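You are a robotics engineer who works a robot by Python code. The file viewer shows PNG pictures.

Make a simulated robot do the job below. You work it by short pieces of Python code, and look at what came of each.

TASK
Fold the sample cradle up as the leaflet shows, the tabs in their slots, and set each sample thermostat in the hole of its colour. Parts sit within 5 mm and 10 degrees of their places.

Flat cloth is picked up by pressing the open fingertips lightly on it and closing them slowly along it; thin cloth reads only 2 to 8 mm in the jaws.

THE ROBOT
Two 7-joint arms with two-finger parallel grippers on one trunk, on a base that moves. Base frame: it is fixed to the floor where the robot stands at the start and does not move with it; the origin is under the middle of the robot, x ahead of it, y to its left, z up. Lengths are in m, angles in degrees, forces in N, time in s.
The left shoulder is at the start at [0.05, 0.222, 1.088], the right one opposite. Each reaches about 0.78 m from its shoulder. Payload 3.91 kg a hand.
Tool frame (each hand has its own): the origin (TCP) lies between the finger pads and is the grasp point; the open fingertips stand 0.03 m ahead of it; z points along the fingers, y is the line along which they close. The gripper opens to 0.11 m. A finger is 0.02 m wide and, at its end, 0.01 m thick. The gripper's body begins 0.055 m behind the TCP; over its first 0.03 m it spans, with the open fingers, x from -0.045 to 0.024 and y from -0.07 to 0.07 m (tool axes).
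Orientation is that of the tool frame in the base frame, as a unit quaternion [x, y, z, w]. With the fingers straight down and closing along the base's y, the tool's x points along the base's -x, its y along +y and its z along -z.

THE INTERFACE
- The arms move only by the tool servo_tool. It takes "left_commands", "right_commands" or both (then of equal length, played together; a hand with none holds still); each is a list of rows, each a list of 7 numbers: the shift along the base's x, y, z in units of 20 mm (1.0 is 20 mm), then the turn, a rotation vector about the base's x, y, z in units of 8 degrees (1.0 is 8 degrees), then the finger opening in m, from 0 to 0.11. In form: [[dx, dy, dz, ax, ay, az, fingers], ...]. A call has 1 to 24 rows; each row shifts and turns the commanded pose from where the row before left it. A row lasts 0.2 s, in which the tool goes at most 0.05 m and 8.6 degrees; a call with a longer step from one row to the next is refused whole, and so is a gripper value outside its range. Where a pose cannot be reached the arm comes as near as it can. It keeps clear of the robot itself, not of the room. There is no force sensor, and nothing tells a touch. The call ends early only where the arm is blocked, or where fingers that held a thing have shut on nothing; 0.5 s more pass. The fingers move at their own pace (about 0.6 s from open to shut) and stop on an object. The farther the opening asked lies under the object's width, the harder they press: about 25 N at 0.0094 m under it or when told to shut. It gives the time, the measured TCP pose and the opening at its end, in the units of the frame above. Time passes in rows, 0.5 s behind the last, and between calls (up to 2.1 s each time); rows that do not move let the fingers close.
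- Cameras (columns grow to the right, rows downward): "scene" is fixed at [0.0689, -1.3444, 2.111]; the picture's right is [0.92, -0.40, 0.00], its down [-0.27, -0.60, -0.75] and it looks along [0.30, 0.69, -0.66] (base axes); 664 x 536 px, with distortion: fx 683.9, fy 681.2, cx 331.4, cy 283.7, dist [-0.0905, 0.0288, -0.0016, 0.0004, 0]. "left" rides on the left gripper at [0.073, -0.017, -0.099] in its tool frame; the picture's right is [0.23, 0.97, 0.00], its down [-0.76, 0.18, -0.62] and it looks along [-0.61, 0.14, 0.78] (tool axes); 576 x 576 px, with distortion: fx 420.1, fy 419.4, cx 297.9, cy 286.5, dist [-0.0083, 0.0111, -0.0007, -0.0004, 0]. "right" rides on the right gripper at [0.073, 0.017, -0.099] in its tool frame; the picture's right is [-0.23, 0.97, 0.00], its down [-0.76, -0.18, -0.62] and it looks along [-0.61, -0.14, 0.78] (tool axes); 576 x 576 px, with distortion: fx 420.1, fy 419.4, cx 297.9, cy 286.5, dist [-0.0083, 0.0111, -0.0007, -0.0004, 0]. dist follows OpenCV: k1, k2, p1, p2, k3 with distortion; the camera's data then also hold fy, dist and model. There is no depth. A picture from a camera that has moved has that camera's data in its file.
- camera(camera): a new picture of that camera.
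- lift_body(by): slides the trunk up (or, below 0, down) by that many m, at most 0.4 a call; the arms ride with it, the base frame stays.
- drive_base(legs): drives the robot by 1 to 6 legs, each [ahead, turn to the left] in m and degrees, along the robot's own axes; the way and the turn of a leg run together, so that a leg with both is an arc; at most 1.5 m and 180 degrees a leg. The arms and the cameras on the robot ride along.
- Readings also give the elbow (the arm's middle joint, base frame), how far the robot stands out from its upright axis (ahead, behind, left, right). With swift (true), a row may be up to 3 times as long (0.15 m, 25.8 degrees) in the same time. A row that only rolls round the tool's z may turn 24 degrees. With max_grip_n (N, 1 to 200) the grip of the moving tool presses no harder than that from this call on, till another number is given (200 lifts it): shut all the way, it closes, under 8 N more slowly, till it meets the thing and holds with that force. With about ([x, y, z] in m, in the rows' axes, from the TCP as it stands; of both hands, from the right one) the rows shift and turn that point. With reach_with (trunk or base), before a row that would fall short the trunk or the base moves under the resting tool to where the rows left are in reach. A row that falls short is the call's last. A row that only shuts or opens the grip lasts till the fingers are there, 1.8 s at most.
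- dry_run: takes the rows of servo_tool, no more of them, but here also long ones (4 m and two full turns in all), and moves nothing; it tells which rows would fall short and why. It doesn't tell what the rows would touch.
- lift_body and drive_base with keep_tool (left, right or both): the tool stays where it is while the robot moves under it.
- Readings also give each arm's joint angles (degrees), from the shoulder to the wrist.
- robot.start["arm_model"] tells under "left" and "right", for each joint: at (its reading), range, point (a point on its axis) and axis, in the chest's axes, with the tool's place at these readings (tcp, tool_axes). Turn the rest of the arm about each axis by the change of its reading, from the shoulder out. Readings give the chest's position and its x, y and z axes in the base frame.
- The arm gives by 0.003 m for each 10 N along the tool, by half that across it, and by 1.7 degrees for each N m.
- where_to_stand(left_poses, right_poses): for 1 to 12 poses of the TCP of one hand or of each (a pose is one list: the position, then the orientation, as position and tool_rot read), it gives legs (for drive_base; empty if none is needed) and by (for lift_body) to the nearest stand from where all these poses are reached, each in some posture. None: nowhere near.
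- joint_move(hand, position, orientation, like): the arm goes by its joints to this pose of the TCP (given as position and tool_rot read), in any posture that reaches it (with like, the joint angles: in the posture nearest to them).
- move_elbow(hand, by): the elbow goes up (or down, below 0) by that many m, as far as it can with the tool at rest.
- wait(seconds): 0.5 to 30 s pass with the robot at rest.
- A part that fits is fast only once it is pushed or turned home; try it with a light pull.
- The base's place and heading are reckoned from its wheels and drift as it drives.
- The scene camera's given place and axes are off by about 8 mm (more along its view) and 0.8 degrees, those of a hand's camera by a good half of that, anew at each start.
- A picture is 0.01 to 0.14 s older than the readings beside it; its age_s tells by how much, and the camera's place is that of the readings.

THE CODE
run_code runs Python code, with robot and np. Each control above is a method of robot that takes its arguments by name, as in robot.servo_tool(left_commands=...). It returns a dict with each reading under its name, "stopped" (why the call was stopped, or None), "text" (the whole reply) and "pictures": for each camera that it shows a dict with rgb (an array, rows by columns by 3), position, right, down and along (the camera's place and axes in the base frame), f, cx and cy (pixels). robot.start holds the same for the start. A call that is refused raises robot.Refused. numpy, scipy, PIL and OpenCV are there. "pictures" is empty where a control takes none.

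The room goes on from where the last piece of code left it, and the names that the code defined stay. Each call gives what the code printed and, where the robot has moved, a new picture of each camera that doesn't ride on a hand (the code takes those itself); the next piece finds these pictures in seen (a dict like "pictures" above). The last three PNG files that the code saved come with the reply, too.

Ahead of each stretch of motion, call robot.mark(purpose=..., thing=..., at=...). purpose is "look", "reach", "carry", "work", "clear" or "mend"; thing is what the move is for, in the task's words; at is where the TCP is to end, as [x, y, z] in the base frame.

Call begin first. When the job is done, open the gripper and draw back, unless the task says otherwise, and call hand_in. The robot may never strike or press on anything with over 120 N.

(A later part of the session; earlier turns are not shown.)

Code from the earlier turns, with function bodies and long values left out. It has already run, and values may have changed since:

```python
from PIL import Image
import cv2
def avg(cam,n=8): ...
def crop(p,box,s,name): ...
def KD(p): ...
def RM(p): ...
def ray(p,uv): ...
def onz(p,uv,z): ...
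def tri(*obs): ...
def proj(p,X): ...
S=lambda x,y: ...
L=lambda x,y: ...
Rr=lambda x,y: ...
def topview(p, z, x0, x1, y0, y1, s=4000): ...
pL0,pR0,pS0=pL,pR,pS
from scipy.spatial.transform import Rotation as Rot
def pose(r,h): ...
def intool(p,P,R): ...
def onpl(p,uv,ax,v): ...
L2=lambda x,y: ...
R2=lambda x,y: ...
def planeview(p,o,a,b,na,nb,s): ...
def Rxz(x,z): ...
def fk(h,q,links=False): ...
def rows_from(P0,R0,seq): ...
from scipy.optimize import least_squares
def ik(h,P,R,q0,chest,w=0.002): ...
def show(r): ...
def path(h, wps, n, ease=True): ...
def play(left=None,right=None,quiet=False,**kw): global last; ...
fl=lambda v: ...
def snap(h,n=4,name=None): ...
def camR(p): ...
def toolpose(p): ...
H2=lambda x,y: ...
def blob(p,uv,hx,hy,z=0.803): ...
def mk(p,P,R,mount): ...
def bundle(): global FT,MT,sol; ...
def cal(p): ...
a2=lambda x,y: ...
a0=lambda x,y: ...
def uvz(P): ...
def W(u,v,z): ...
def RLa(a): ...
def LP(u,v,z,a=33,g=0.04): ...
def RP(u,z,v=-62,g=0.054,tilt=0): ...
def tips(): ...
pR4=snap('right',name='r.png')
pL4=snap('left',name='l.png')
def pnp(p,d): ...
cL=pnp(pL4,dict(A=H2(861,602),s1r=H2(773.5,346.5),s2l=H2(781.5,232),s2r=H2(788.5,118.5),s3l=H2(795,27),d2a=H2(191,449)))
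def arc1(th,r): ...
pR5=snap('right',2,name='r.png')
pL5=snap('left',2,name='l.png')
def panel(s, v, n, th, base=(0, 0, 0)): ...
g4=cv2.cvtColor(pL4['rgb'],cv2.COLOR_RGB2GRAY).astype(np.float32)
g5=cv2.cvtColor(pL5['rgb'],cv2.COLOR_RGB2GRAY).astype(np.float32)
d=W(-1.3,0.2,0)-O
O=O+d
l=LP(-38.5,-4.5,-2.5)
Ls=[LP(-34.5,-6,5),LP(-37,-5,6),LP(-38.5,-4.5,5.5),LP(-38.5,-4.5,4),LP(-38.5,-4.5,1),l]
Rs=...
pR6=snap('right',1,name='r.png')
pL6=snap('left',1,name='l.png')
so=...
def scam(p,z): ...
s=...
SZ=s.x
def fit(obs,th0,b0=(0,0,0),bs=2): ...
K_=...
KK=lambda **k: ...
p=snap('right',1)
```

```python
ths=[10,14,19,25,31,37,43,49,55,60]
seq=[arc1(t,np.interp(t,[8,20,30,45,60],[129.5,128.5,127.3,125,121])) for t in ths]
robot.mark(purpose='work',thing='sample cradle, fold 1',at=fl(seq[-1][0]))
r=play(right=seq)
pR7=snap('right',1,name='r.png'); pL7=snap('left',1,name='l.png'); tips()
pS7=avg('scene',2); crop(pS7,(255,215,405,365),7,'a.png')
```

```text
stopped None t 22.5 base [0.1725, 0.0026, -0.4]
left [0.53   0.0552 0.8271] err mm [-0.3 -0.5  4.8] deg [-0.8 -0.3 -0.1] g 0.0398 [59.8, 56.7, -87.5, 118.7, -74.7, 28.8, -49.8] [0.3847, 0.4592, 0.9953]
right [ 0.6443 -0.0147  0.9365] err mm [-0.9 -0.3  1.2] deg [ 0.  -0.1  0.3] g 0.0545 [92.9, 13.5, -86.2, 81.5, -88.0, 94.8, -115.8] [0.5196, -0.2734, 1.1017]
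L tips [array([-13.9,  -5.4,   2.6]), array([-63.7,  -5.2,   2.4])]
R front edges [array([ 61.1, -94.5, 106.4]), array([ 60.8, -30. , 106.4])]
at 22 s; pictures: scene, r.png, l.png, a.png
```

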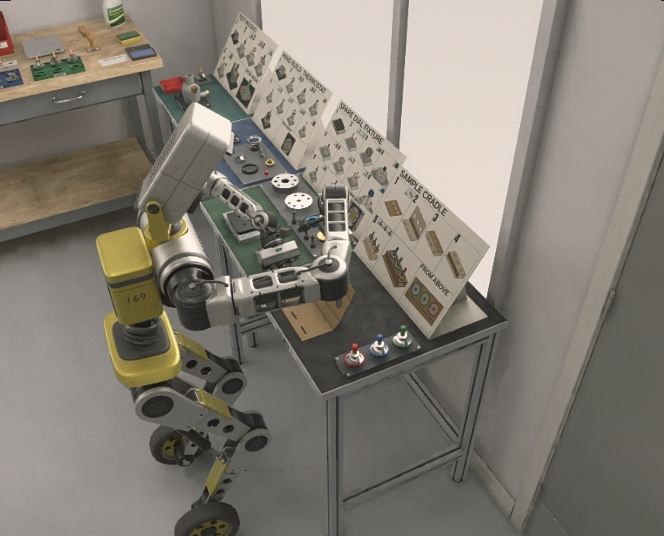

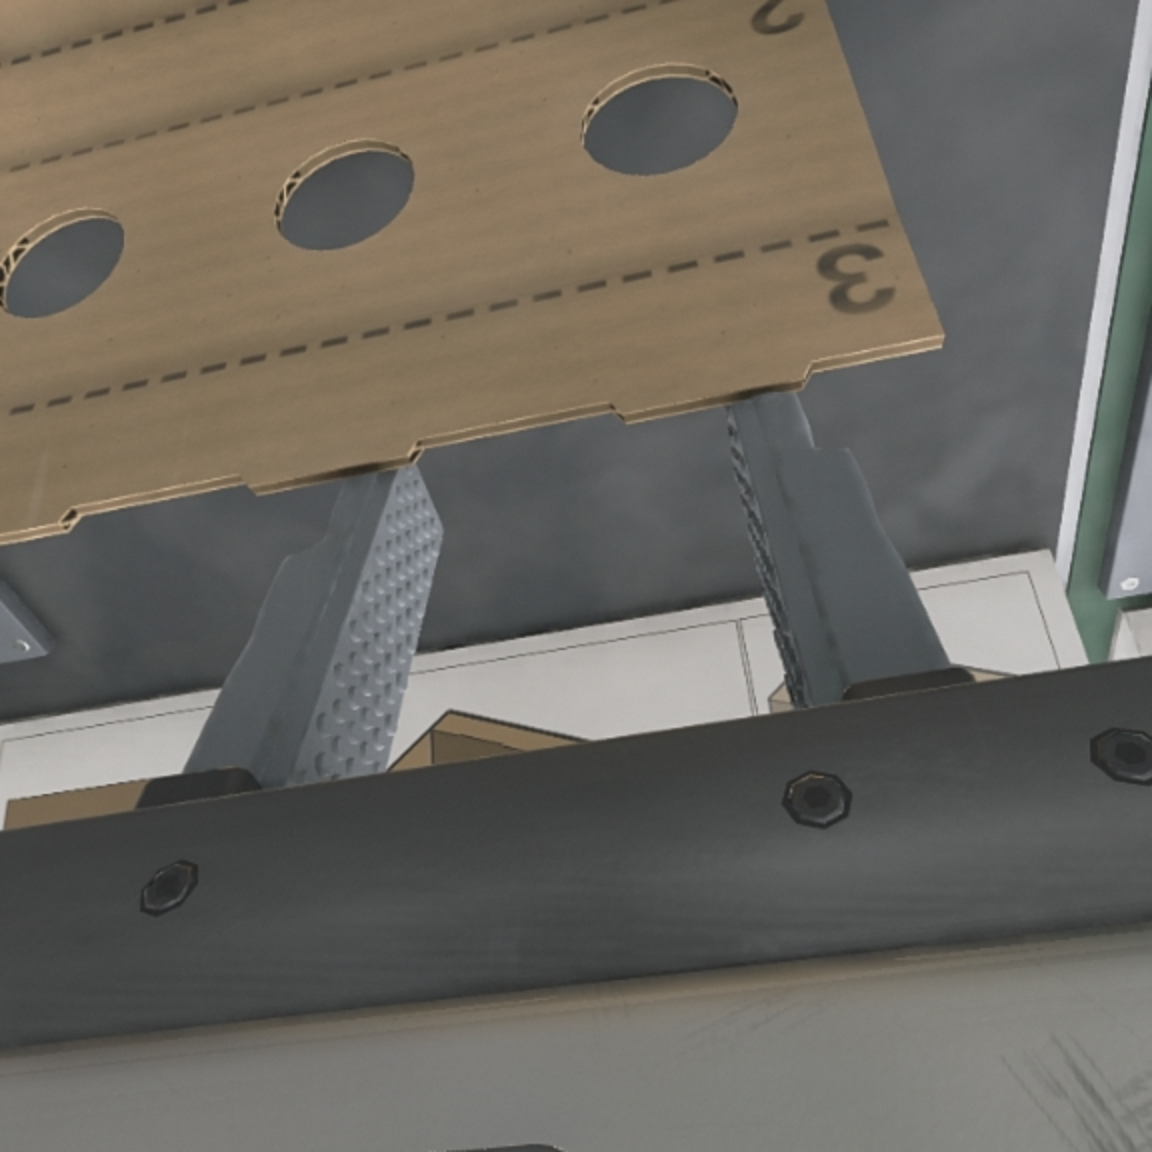

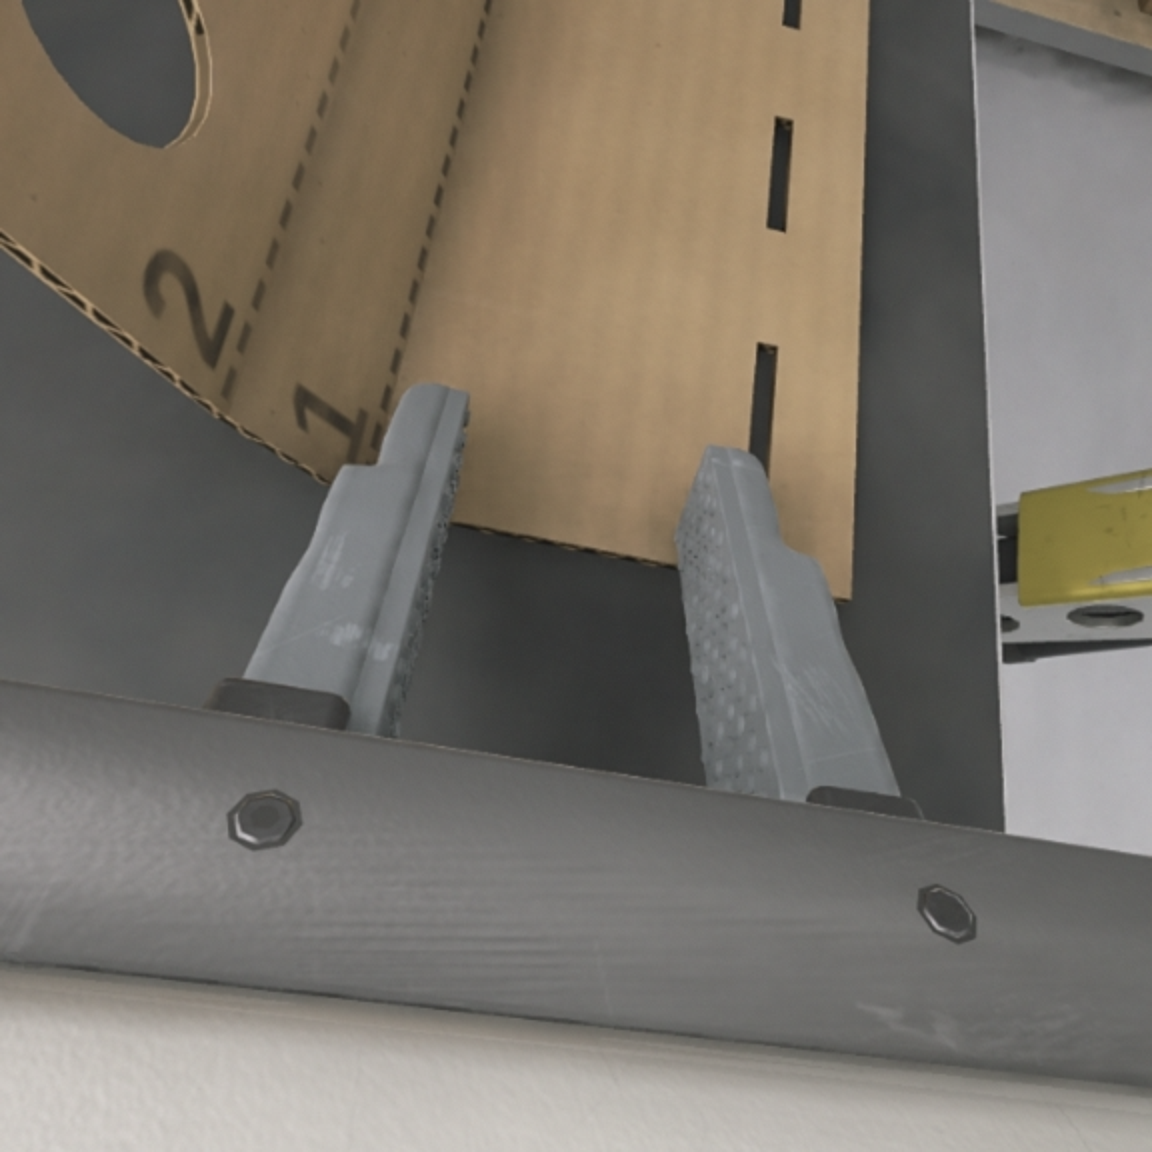

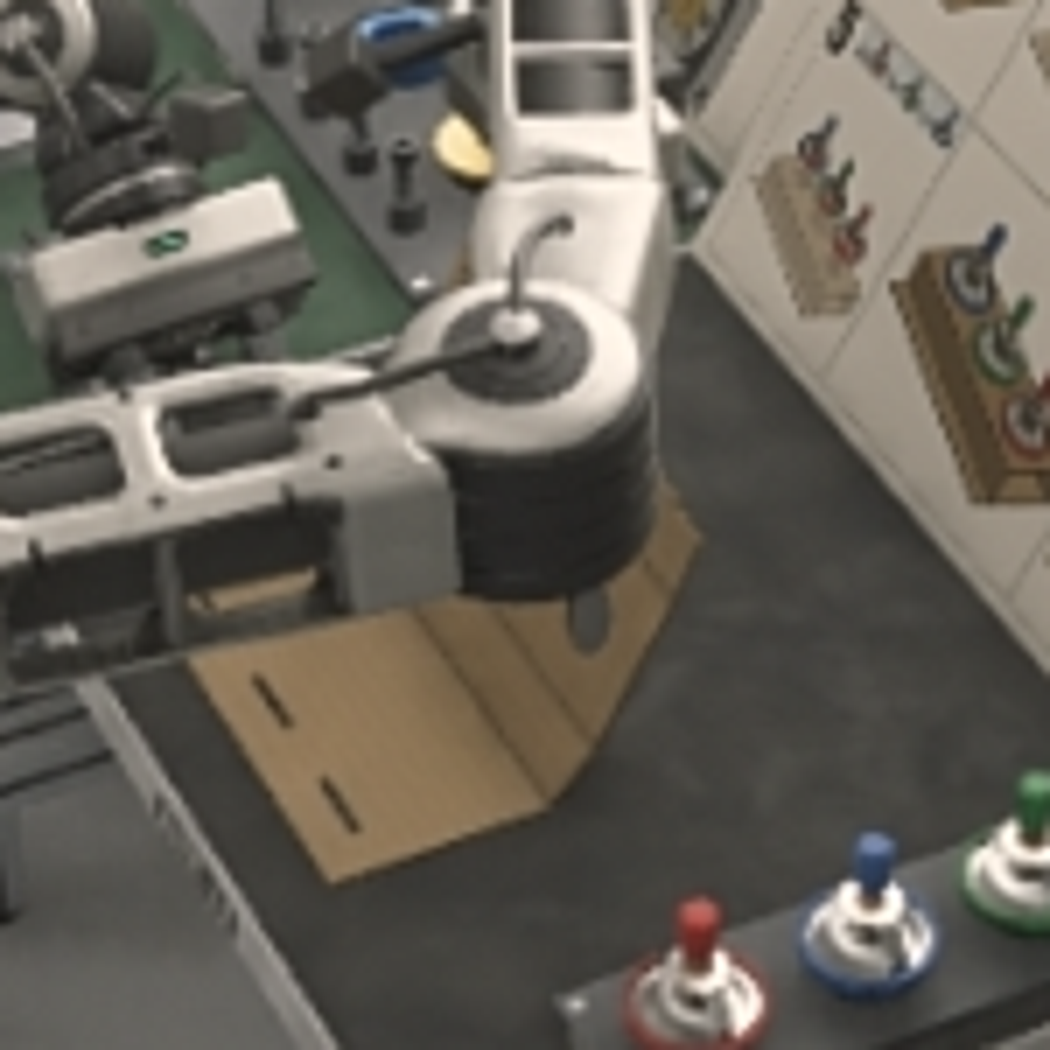

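```python
S7=lambda x,y:(255+x/7-.5,215+y/7-.5)
x=fit([(pL7,KK(A=(851,599),s1r=(767.5,344),s2l=(775.5,230),s2r=(784.5,117),s3l=(791,27),d2a=(231,381))),(pR7,KK(C=(945,335),t1a=(806,376),t1b=(622,412),t2a=(414,452),t2b=(253,484))),(pS7,{K_['B']:S7(333,886),K_['D']:S7(699,538)})],[50,15,1])
```

```text
th [51.6  8.6 13.2] base [-1.9 -0.1 -0.5] cams [-0.1  0.1 -1.1  0.3 -0.2  0.4  0.1  0.1  0.1] res 3.7
 c2 [ 16.2 -62.3  25. ] c3 [ 51.9 -62.6  87.5] tip outer [ 62.3 -62.7 117. ]
at 22 s; pictures: none, as the robot has not moved
```

```python
B=(-2.0,0,-0.5)
def FP(th,s,off=0):
    q=uvz(panel(s,-62,-1.5,th,B)); return RP(q[0]-off,q[2]-0.5)
seq=[FP((t,12,4),121) for t in(54,60,67,74,81,88,94,99)]+[FP((100,t,4),121) for t in(16,24,32,40,47,52)]
print([uvz(s[0])[[0,2]].round(0)-[10,30] for s in seq])
robot.mark(purpose='work',thing='sample cradle, folds 1 and 2',at=fl(seq[-1][0]))
r=play(right=seq)
pR8=snap('right',2,name='r.png'); pL8=snap('left',2,name='l.png'); tips()
pS8=avg('scene',2); crop(pS8,(255,215,405,365),7,'a.png')
```

```text
[array([ 52., 108.]), array([ 41., 114.]), array([ 27., 118.]), array([ 12., 121.]), array([ -2., 122.]), array([-17., 121.]), array([-30., 119.]), array([-40., 116.]), array([-48., 112.]), array([-59., 106.]), array([-69.,  98.]), array([-77.,  89.]), array([-84.,  80.]), array([-88.,  73.])]
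stopped None t 25.6 base [0.1726, 0.0026, -0.4]
left [0.5284 0.0545 0.8274] err mm [-1.9 -1.2  5.1] deg [-0.8 -0.1 -0.2] g 0.0392 [59.7, 56.7, -87.5, 118.8, -74.5, 29.0, -49.9] [0.3847, 0.4592, 0.9953]
right [ 0.4955 -0.0239  0.9045] err mm [-0.1 -0.   1. ] deg [0.1 0.  0.3] g 0.0545 [89.4, 21.3, -87.6, 118.1, -89.4, 92.2, -87.1] [0.5136, -0.312, 1.0843]
L tips [array([-15.9,  -6. ,   2.9]), array([-65.1,  -5.9,   2.8])]
R front edges [array([-88. , -94.3,  74.3]), array([-88.4, -29.8,  74.5])]
at 26 s; pictures: scene, r.png, l.png, a.png
```

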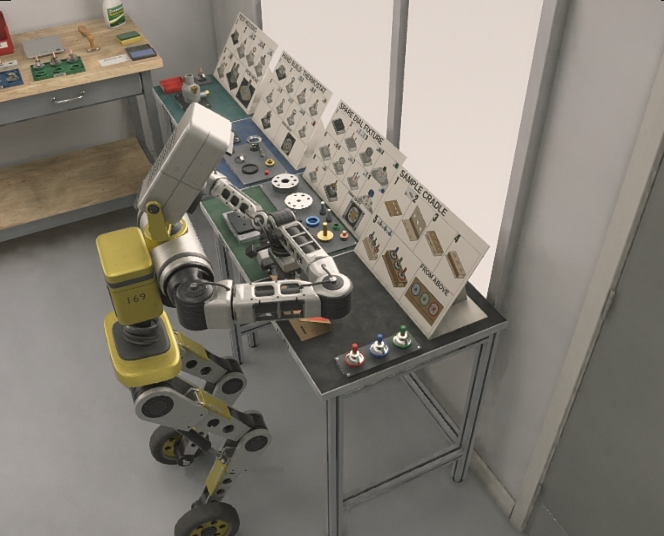

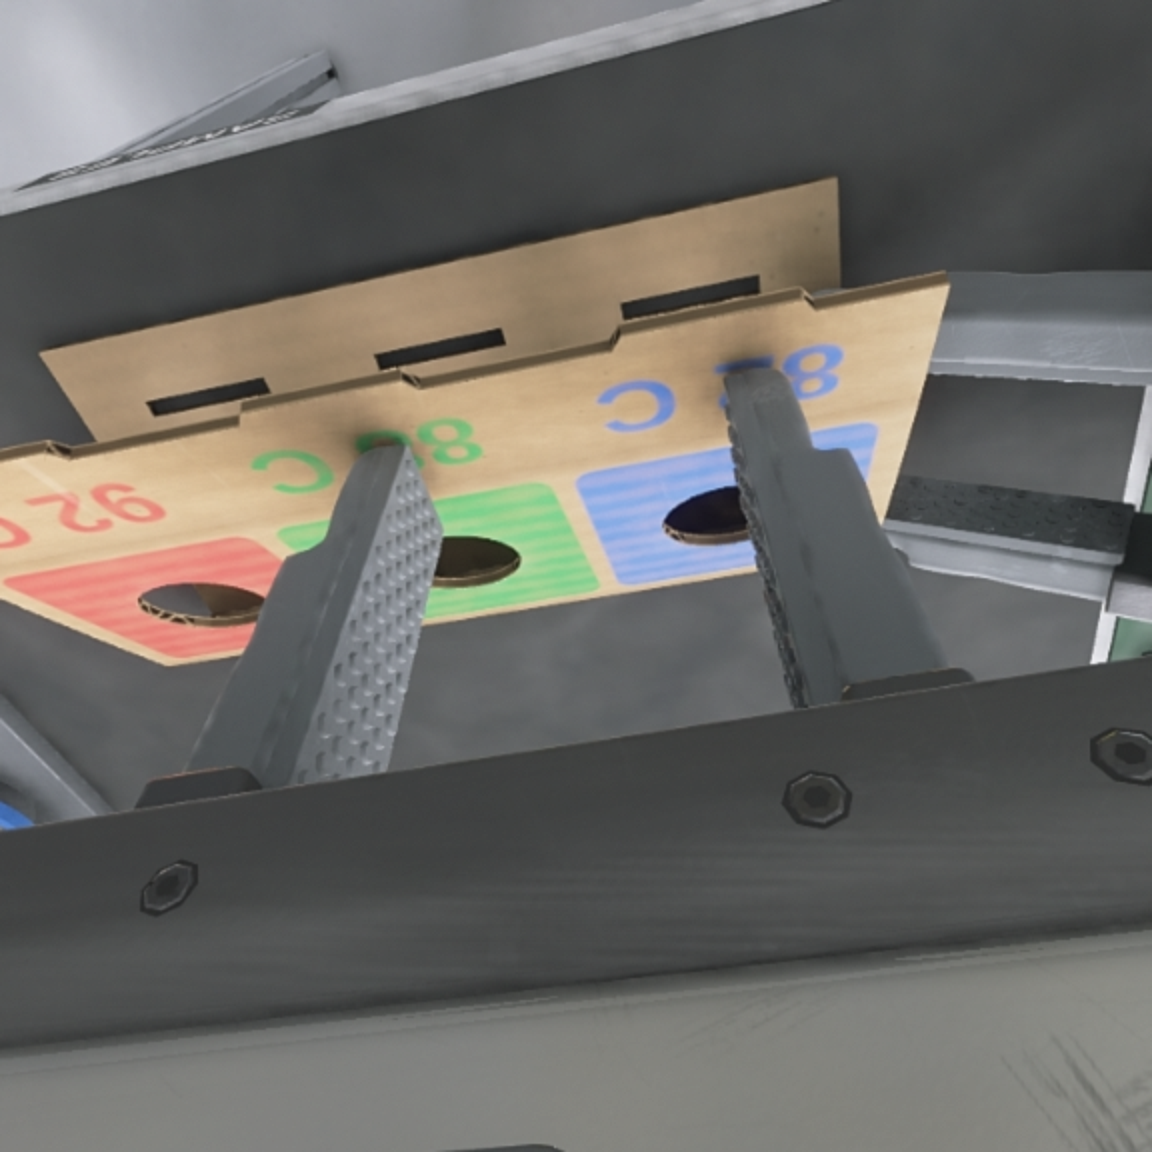

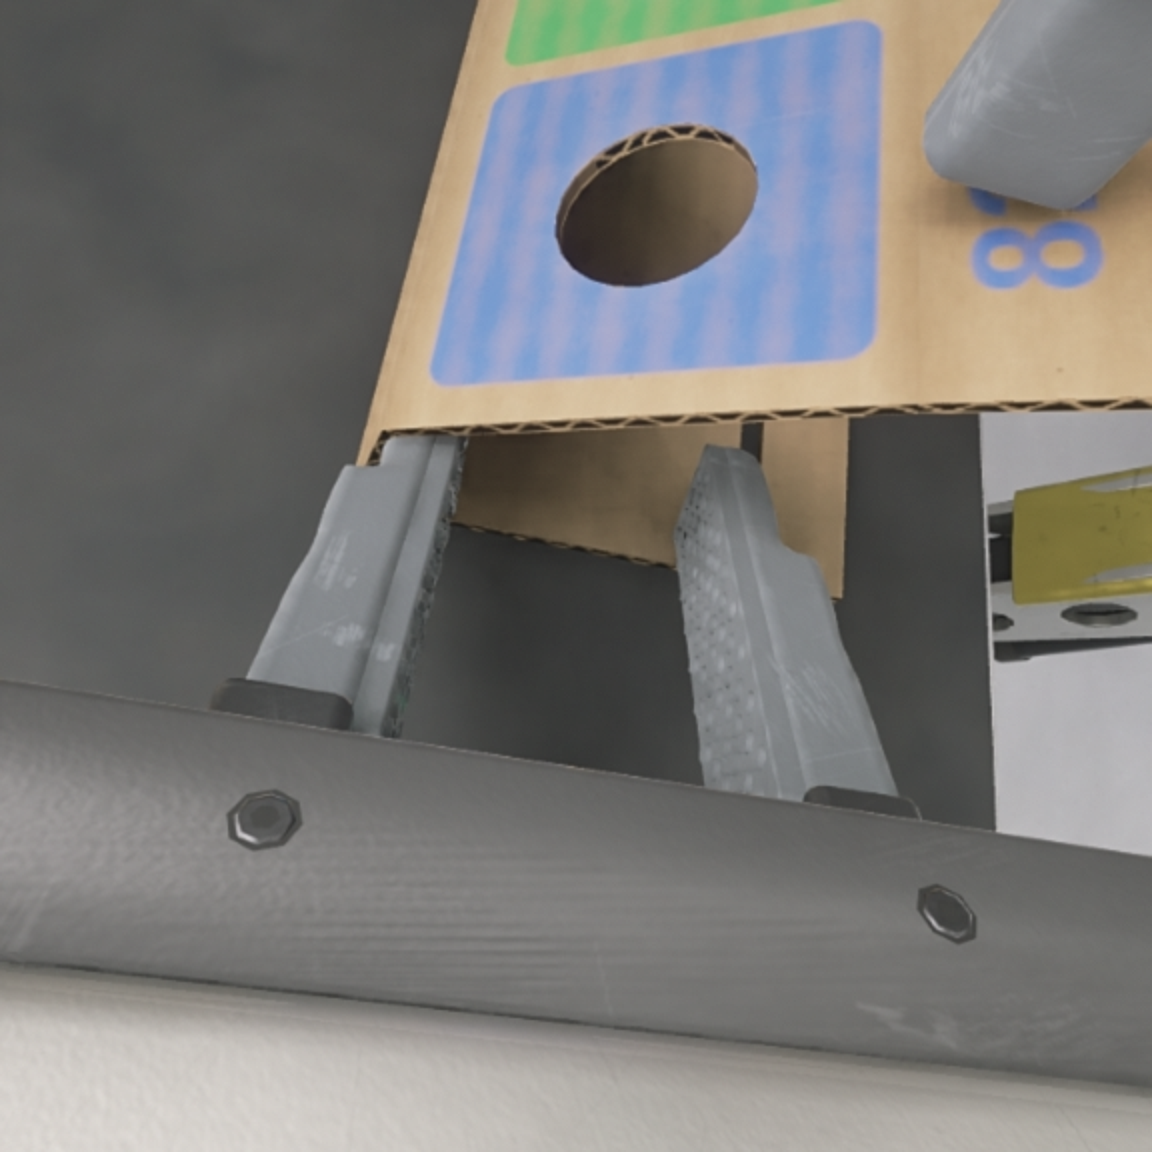

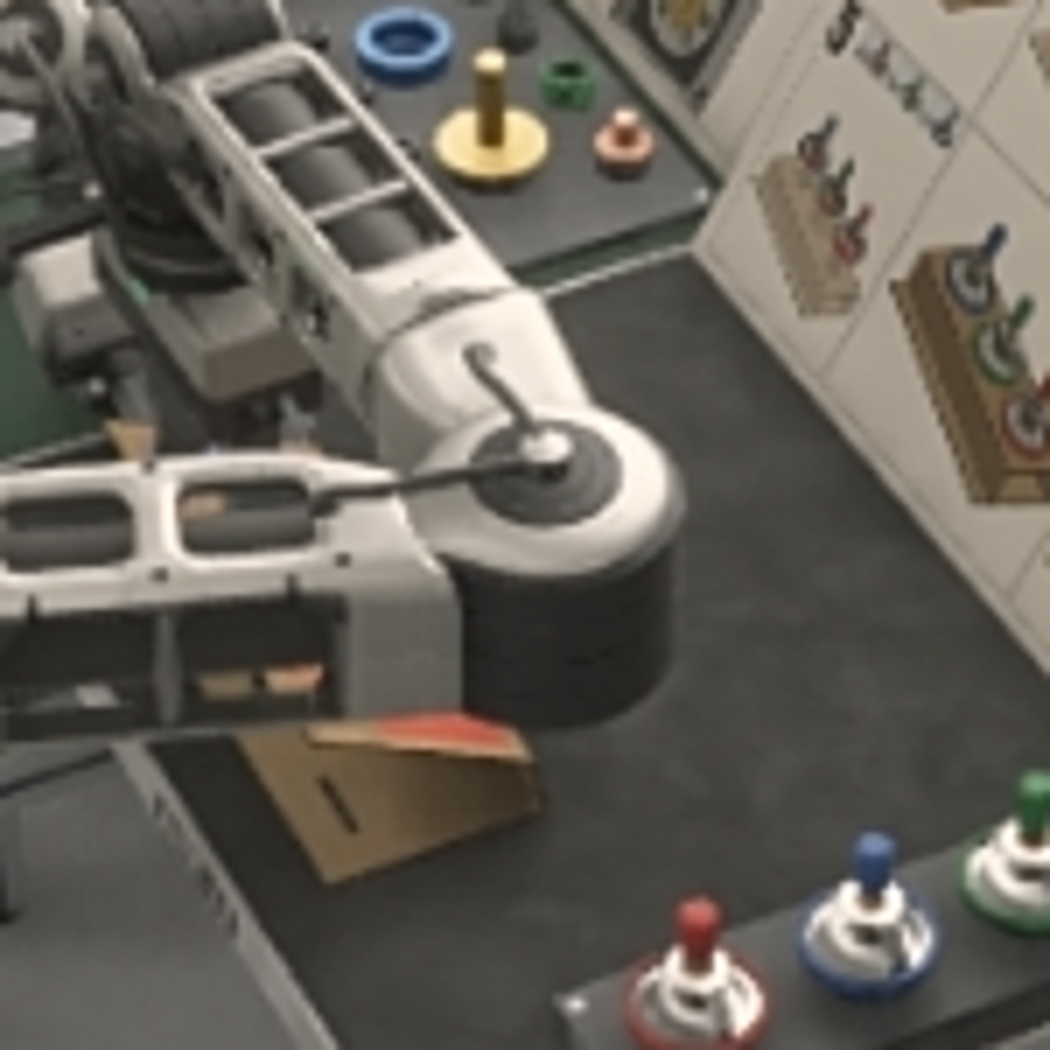

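```python
K_.update(Co=(130.1,0,-1.5),t1ao=(133.2,-21.6,-1.5),t1bo=(133.2,-50,-1.5),t2ao=(133.2,-85.8,-1.5),t2bo=(133.2,-114.2,-1.5),s3r=(-72.2,-180.7,1.5),s1l=(-72.1,-19.3,1.5),Do=(130.1,-200.3,-1.5),h1o=(66,-36.1,-1.5),h2o=(66,-100.2,-1.5),h3o=(66,-164.3,-1.5),c2l=(30,0,0),c3l=(102,0,0))
x=fit([(pL8,KK(A=(843,597),h1o=(650,207),c2l=(383,435))),(pR8,KK(A=(836,178),B=(40,353),s2l=(503,336),s2r=(377,362),s3l=(267,386),s3r=(150,409),Co=(949,282),C=(945,271),t1a=(801,286),t1b=(618,324),t2a=(399,369),t2b=(241,402))),(pS8,{K_['B']:S7(331,884),K_['Do']:S7(313,737)})],[100,52,4],(-2,0,-.5))
```

```text
th [104.9  47.8  -3.2] base [-2.3  0.2 -0.5] cams [-1.1  0.3 -1.3  0.6 -0.  -0.3  0.5 -0.3 -0.2] res 3.3
 c2 [-10.5 -61.7  30.5] c3 [-74.4 -61.2  63.6] tip outer [-100.6  -61.    80.7]
at 26 s; pictures: none, as the robot has not moved
```

```python
def rear(psi,c3=(-81.5,31.6),r=21):
    t=np.radians(psi); return RP(c3[0]-r*np.cos(t)-1.5*np.sin(t)-20,c3[1]-r*np.sin(t)+1.5*np.cos(t)-0.6)
seq=[RP(-92,69),RP(-101,61),RP(-110,52),RP(-118,44),RP(-122,37),rear(0),rear(10),rear(20),rear(30),rear(40,(-81,31.6)),rear(48,(-80.5,31.6)),rear(53,(-80,31.6))]
robot.mark(purpose='work',thing='sample cradle, folds 2 and 3',at=fl(seq[-1][0]))
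r=play(right=seq)
pR9=snap('right',2,name='r.png'); pL9=snap('left',2,name='l.png'); tips()
pS9=avg('scene',2); crop(pS9,(255,215,405,365),7,'a.png')
```

```text
stopped None t 28.4 base [0.1726, 0.0026, -0.4]
left [0.5286 0.055  0.8277] err mm [-1.7 -0.7  5.4] deg [-0.9 -0.2 -0.1] g 0.0393 [59.5, 56.7, -87.3, 118.6, -74.3, 28.7, -50.2] [0.3838, 0.4616, 0.9943]
right [ 0.4673 -0.0245  0.8466] err mm [-2.6  1.   1.4] deg [-0.5  0.3  0.3] g 0.0546 [83.4, 20.7, -94.2, 122.3, -98.1, 88.2, -82.0] [0.5092, -0.3102, 1.0525]
L tips [array([-15.5,  -5.5,   3.3]), array([-64.8,  -5.5,   3.1])]
R front edges [array([-116.4,  -93.5,   16.8]), array([-116.7,  -28.9,   16.3])]
at 28 s; pictures: scene, r.png, l.png, a.png
```

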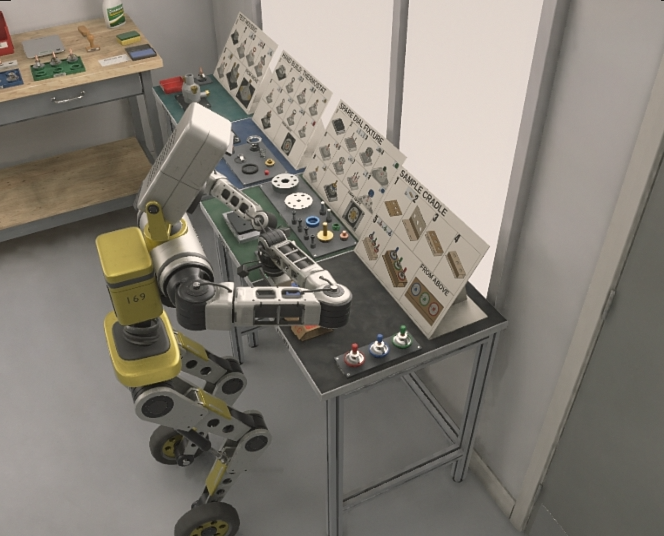

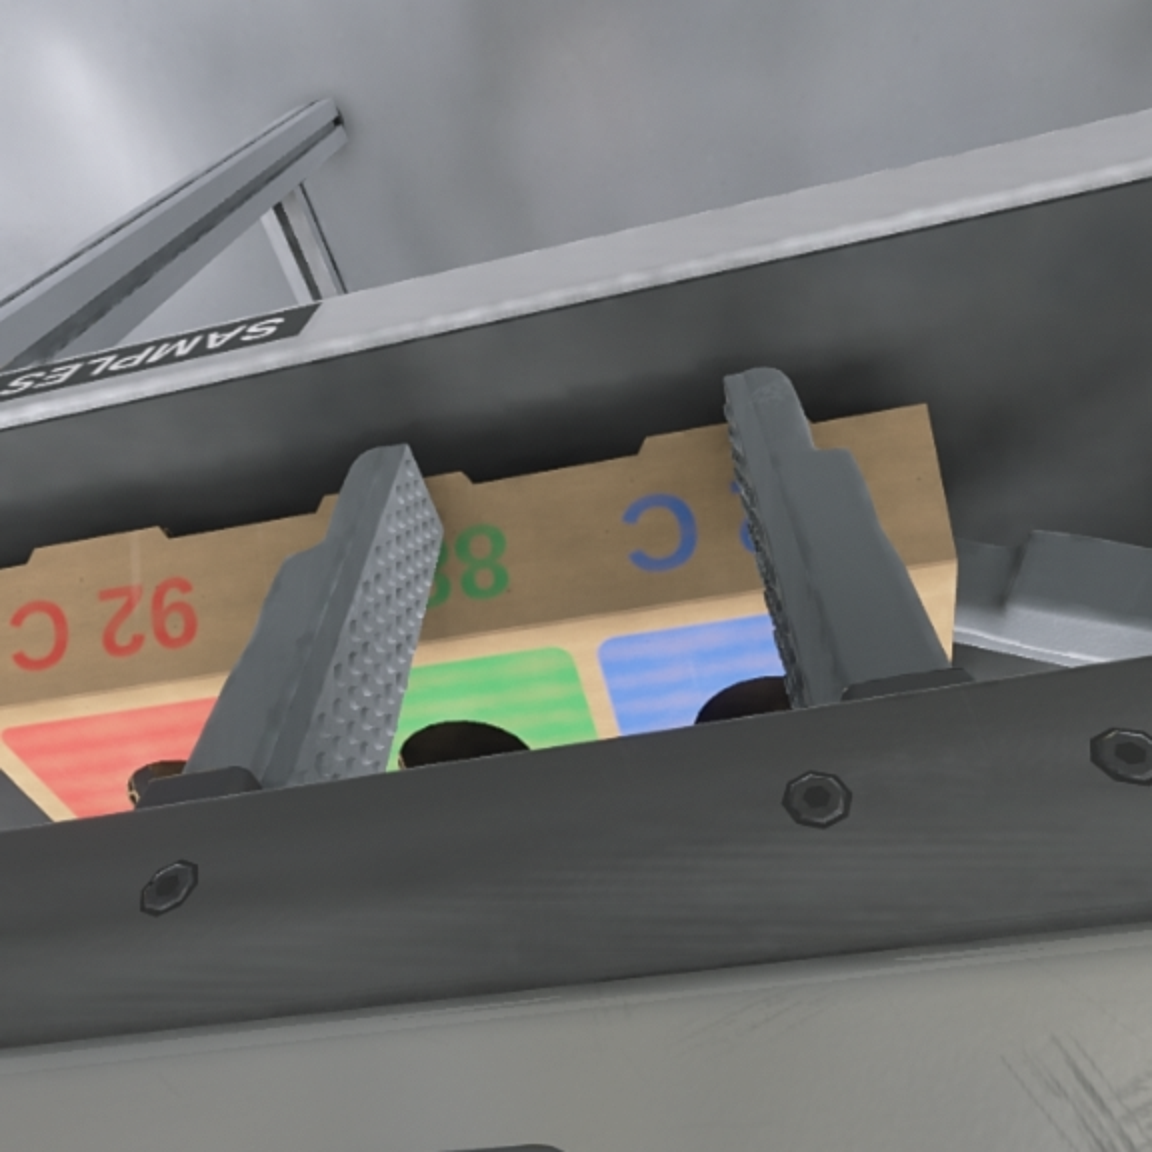

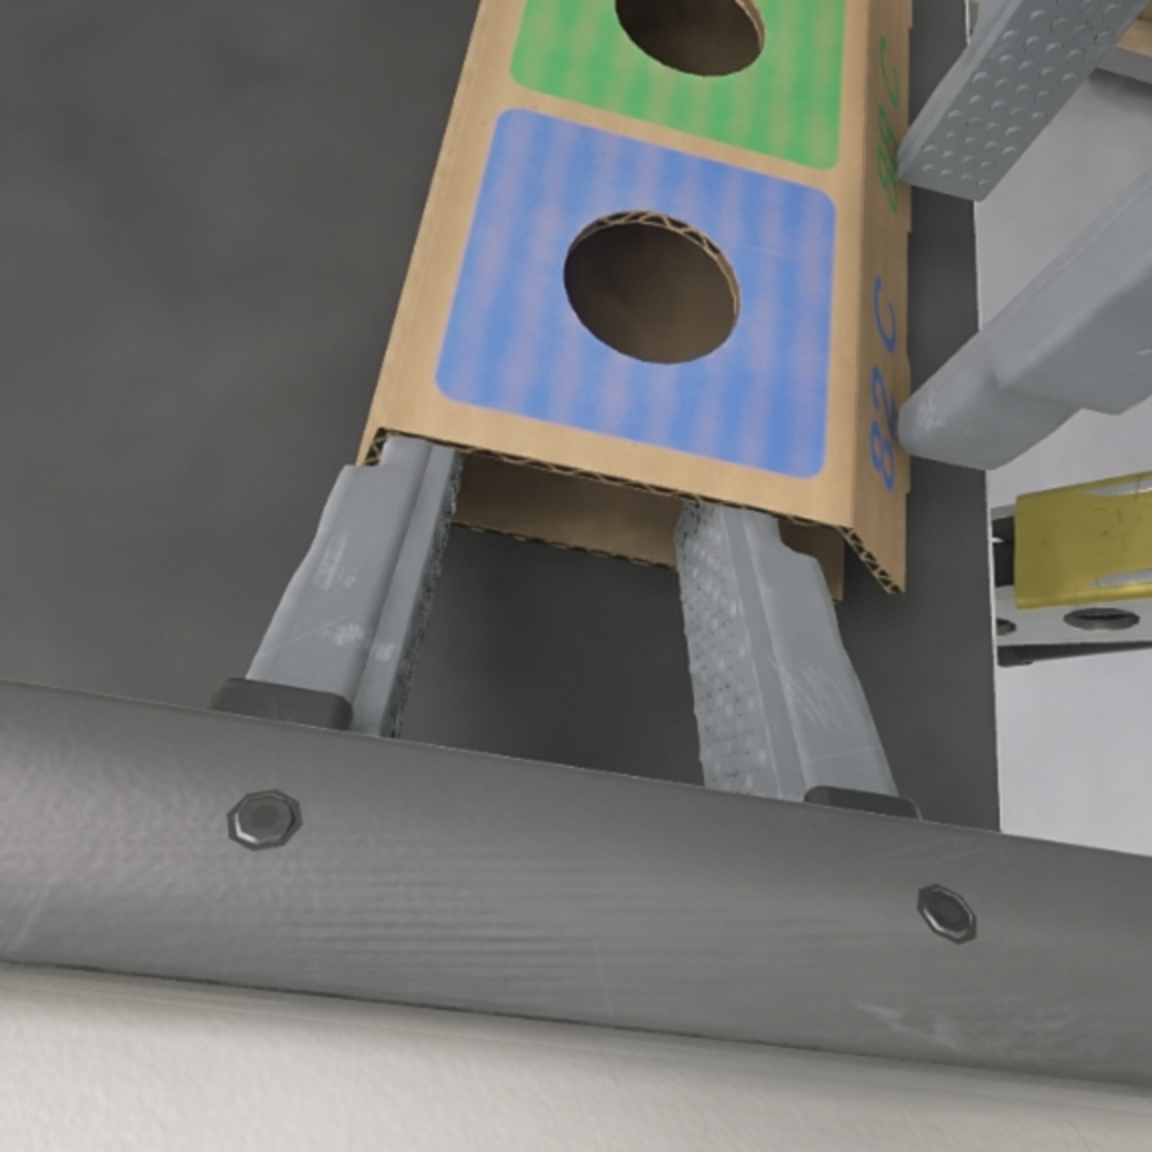

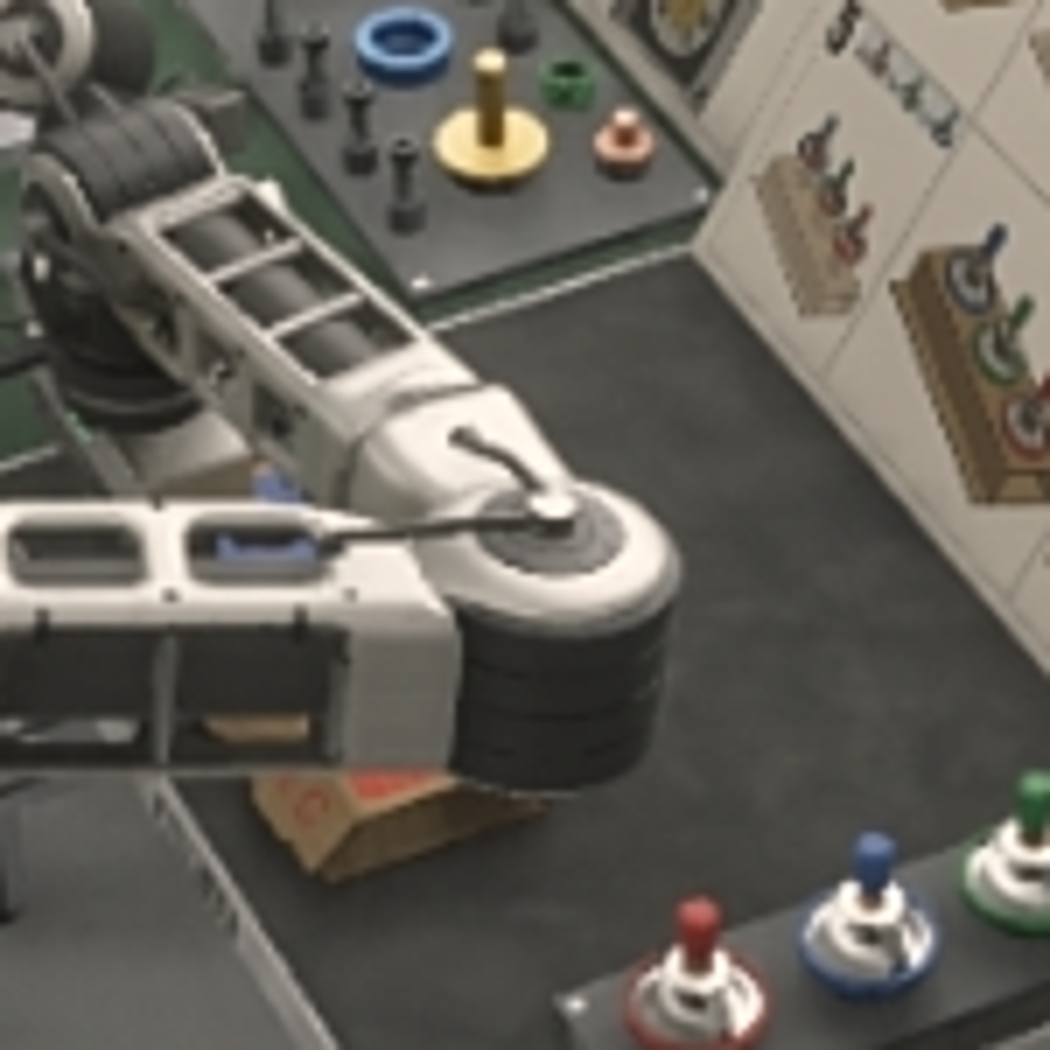

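```python
K_.update(t3ao=(133.2,-149.8,-1.5),t3bo=(133.2,-178.4,-1.5),c3lo=(102,0,-1.5))
x=fit([(pL9,KK(A=(843,597),h1o=(651,284),c2l=(381,434),c3l=(846,529),Co=(904,589),C=(890,594))),(pR9,KK(Co=(927,403),t1bo=(645,437),t2ao=(462,471),t2bo=(324,496),t3ao=(159,526),t3bo=(34,549),c3lo=(958,560))),(pS9,{K_['B']:S7(331,884)})],[104,76,50],(-2,0,-.5))
```

```text
th [103.3  76.3  45. ] base [-1.9  0.6 -0.4] cams [-0.7  0.1 -0.6  0.4 -0.2  0.4  0.3  0.1  0.2] res 2.3
 c2 [ -9.3 -61.4  30.7] c3 [-81.3 -60.8  31.3] tip outer [-104.6  -60.6   10.4]
at 28 s; pictures: none, as the robot has not moved
```

```python
def RE(u,z,**k): return RP(u-20,z-0.6,**k)
seq=[RE(-92,14.8),RE(-89.5,14.2),RE(-86.5,14.0),RE(-83.5,14.1),RE(-81,14.3),RE(-79,14.4)]
robot.mark(purpose='work',thing='sample cradle, fold 3',at=fl(seq[-1][0]))
r=play(right=seq)
pR10=snap('right',2,name='r.png'); pL10=snap('left',2,name='l.png'); tips()
pS10=avg('scene',2); crop(pS10,(255,215,405,365),7,'a.png')
```

```text
stopped None t 30.0 base [0.1726, 0.0026, -0.4]
left [0.531  0.0562 0.8268] err mm [0.7 0.5 4.5] deg [-0.8 -0.2  0.3] g 0.0393 [59.6, 56.8, -87.4, 118.6, -74.6, 28.5, -49.7] [0.3802, 0.4609, 0.9919]
right [ 0.4804 -0.0229  0.8452] err mm [-4.3  1.6  1.3] deg [-0.1  0.7  0.6] g 0.0542 [83.3, 21.0, -94.0, 119.6, -97.8, 87.6, -85.3] [0.51, -0.31, 1.0509]
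L tips [array([-12.9,  -4.3,   2.3]), array([-62.2,  -4.5,   2.2])]
R front edges [array([-103.2,  -92.4,   15.3]), array([-103.9,  -28.2,   15.2])]
at 30 s; pictures: scene, r.png, l.png, a.png
```

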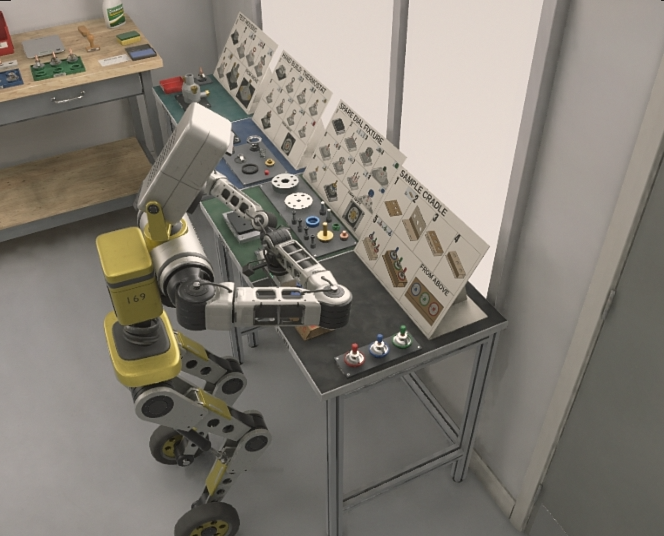

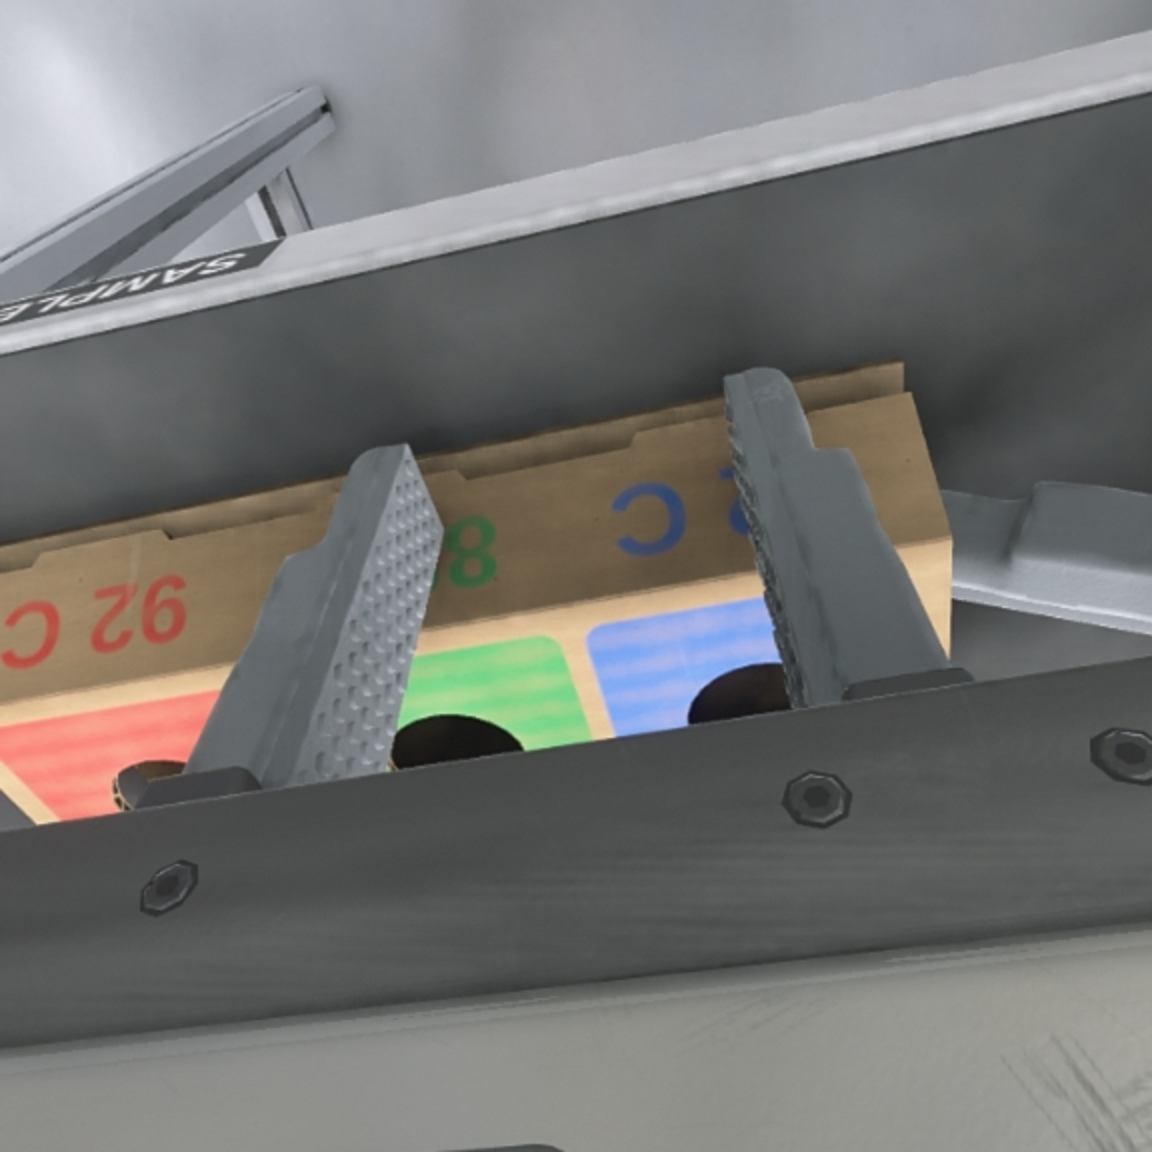

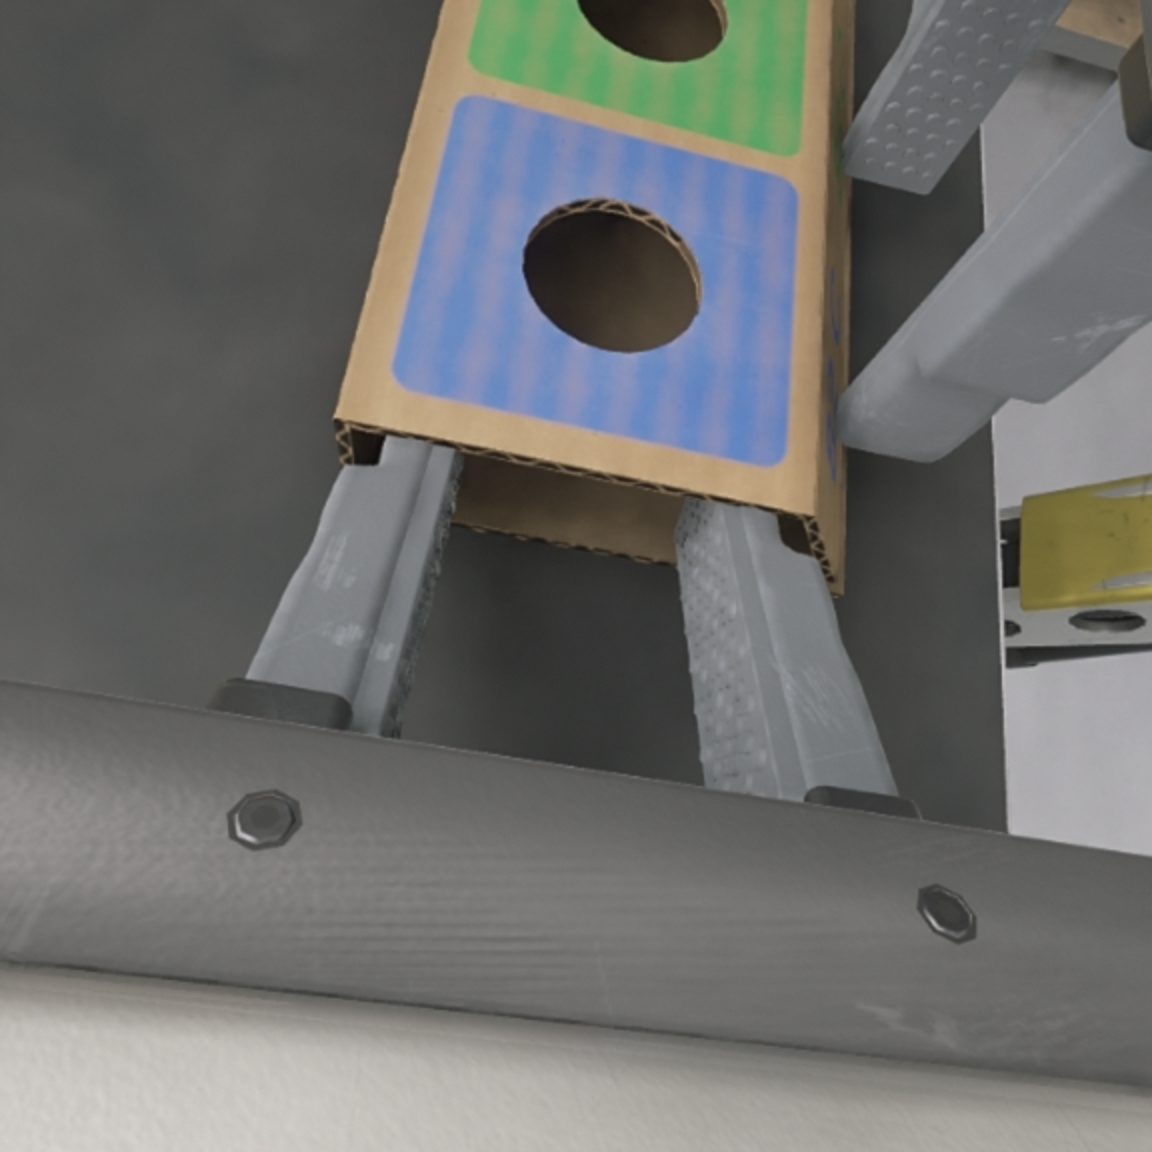

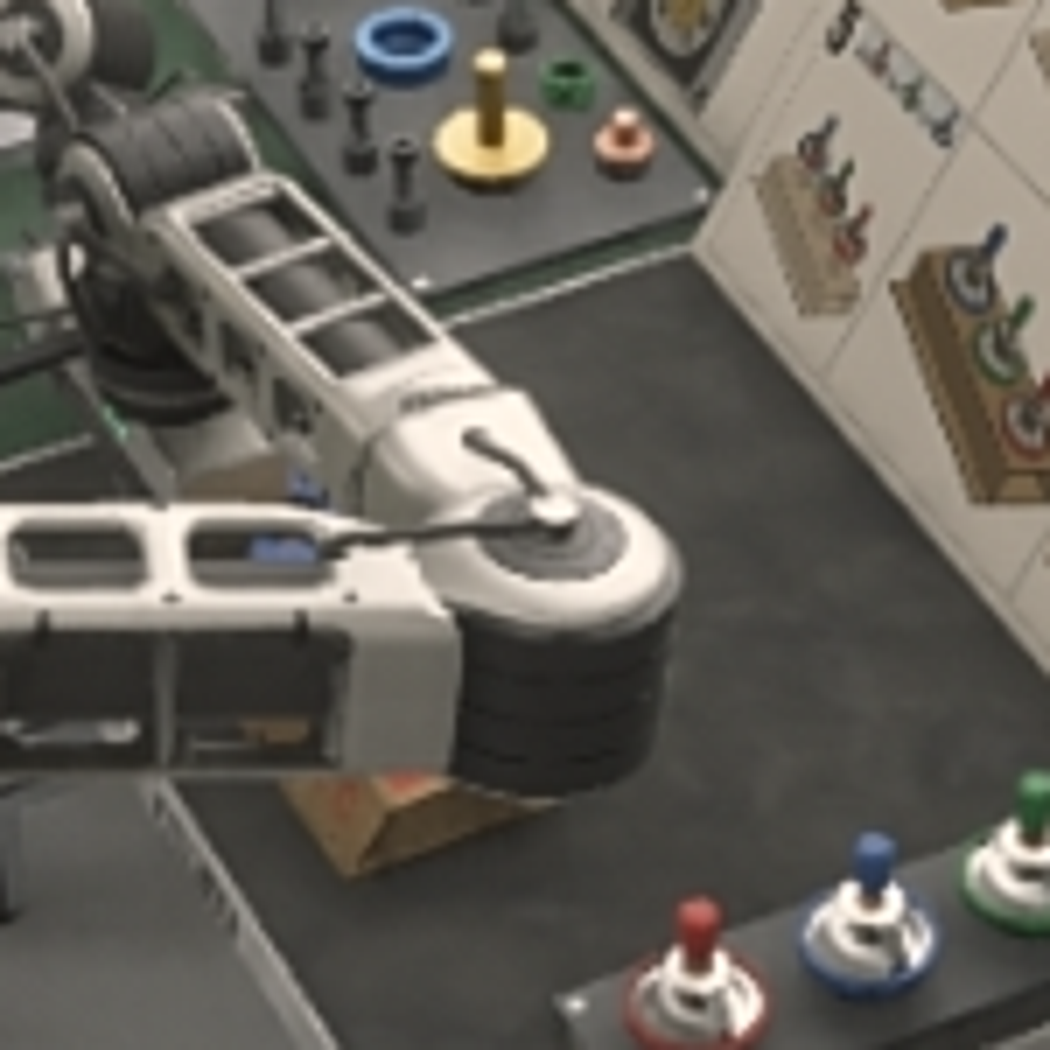

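```python
x=fit([(pL10,KK(A=(843,595),h1o=(612,272),c2l=(340,423),c3l=(812,518))),(pR10,KK(A=(903,362),Co=(911,392),t1bo=(637,432),t2ao=(458,470),t3ao=(161,530),t3bo=(39,553),c3lo=(952,536))),(pS10,{K_['B']:S7(347,882)})],[95,86,60],(0,0,.5),bs=4)
crop(pR10,(0,160,288,330),5,'r.png'); crop(pR10,(288,160,576,330),5,'l.png')
```

```text
th [92.6 87.7 60. ] base [-0.1  1.6  0.7] cams [-1.1 -0.2 -1.1  0.8 -0.1 -0.7  0.3  0.3  0.3] res 3.4
 c2 [ -0.7 -60.4  31.5] c3 [-72.7 -61.3  31. ] tip outer [-89.5 -61.5   4.6]
at 30 s; pictures: r.png, l.png
```

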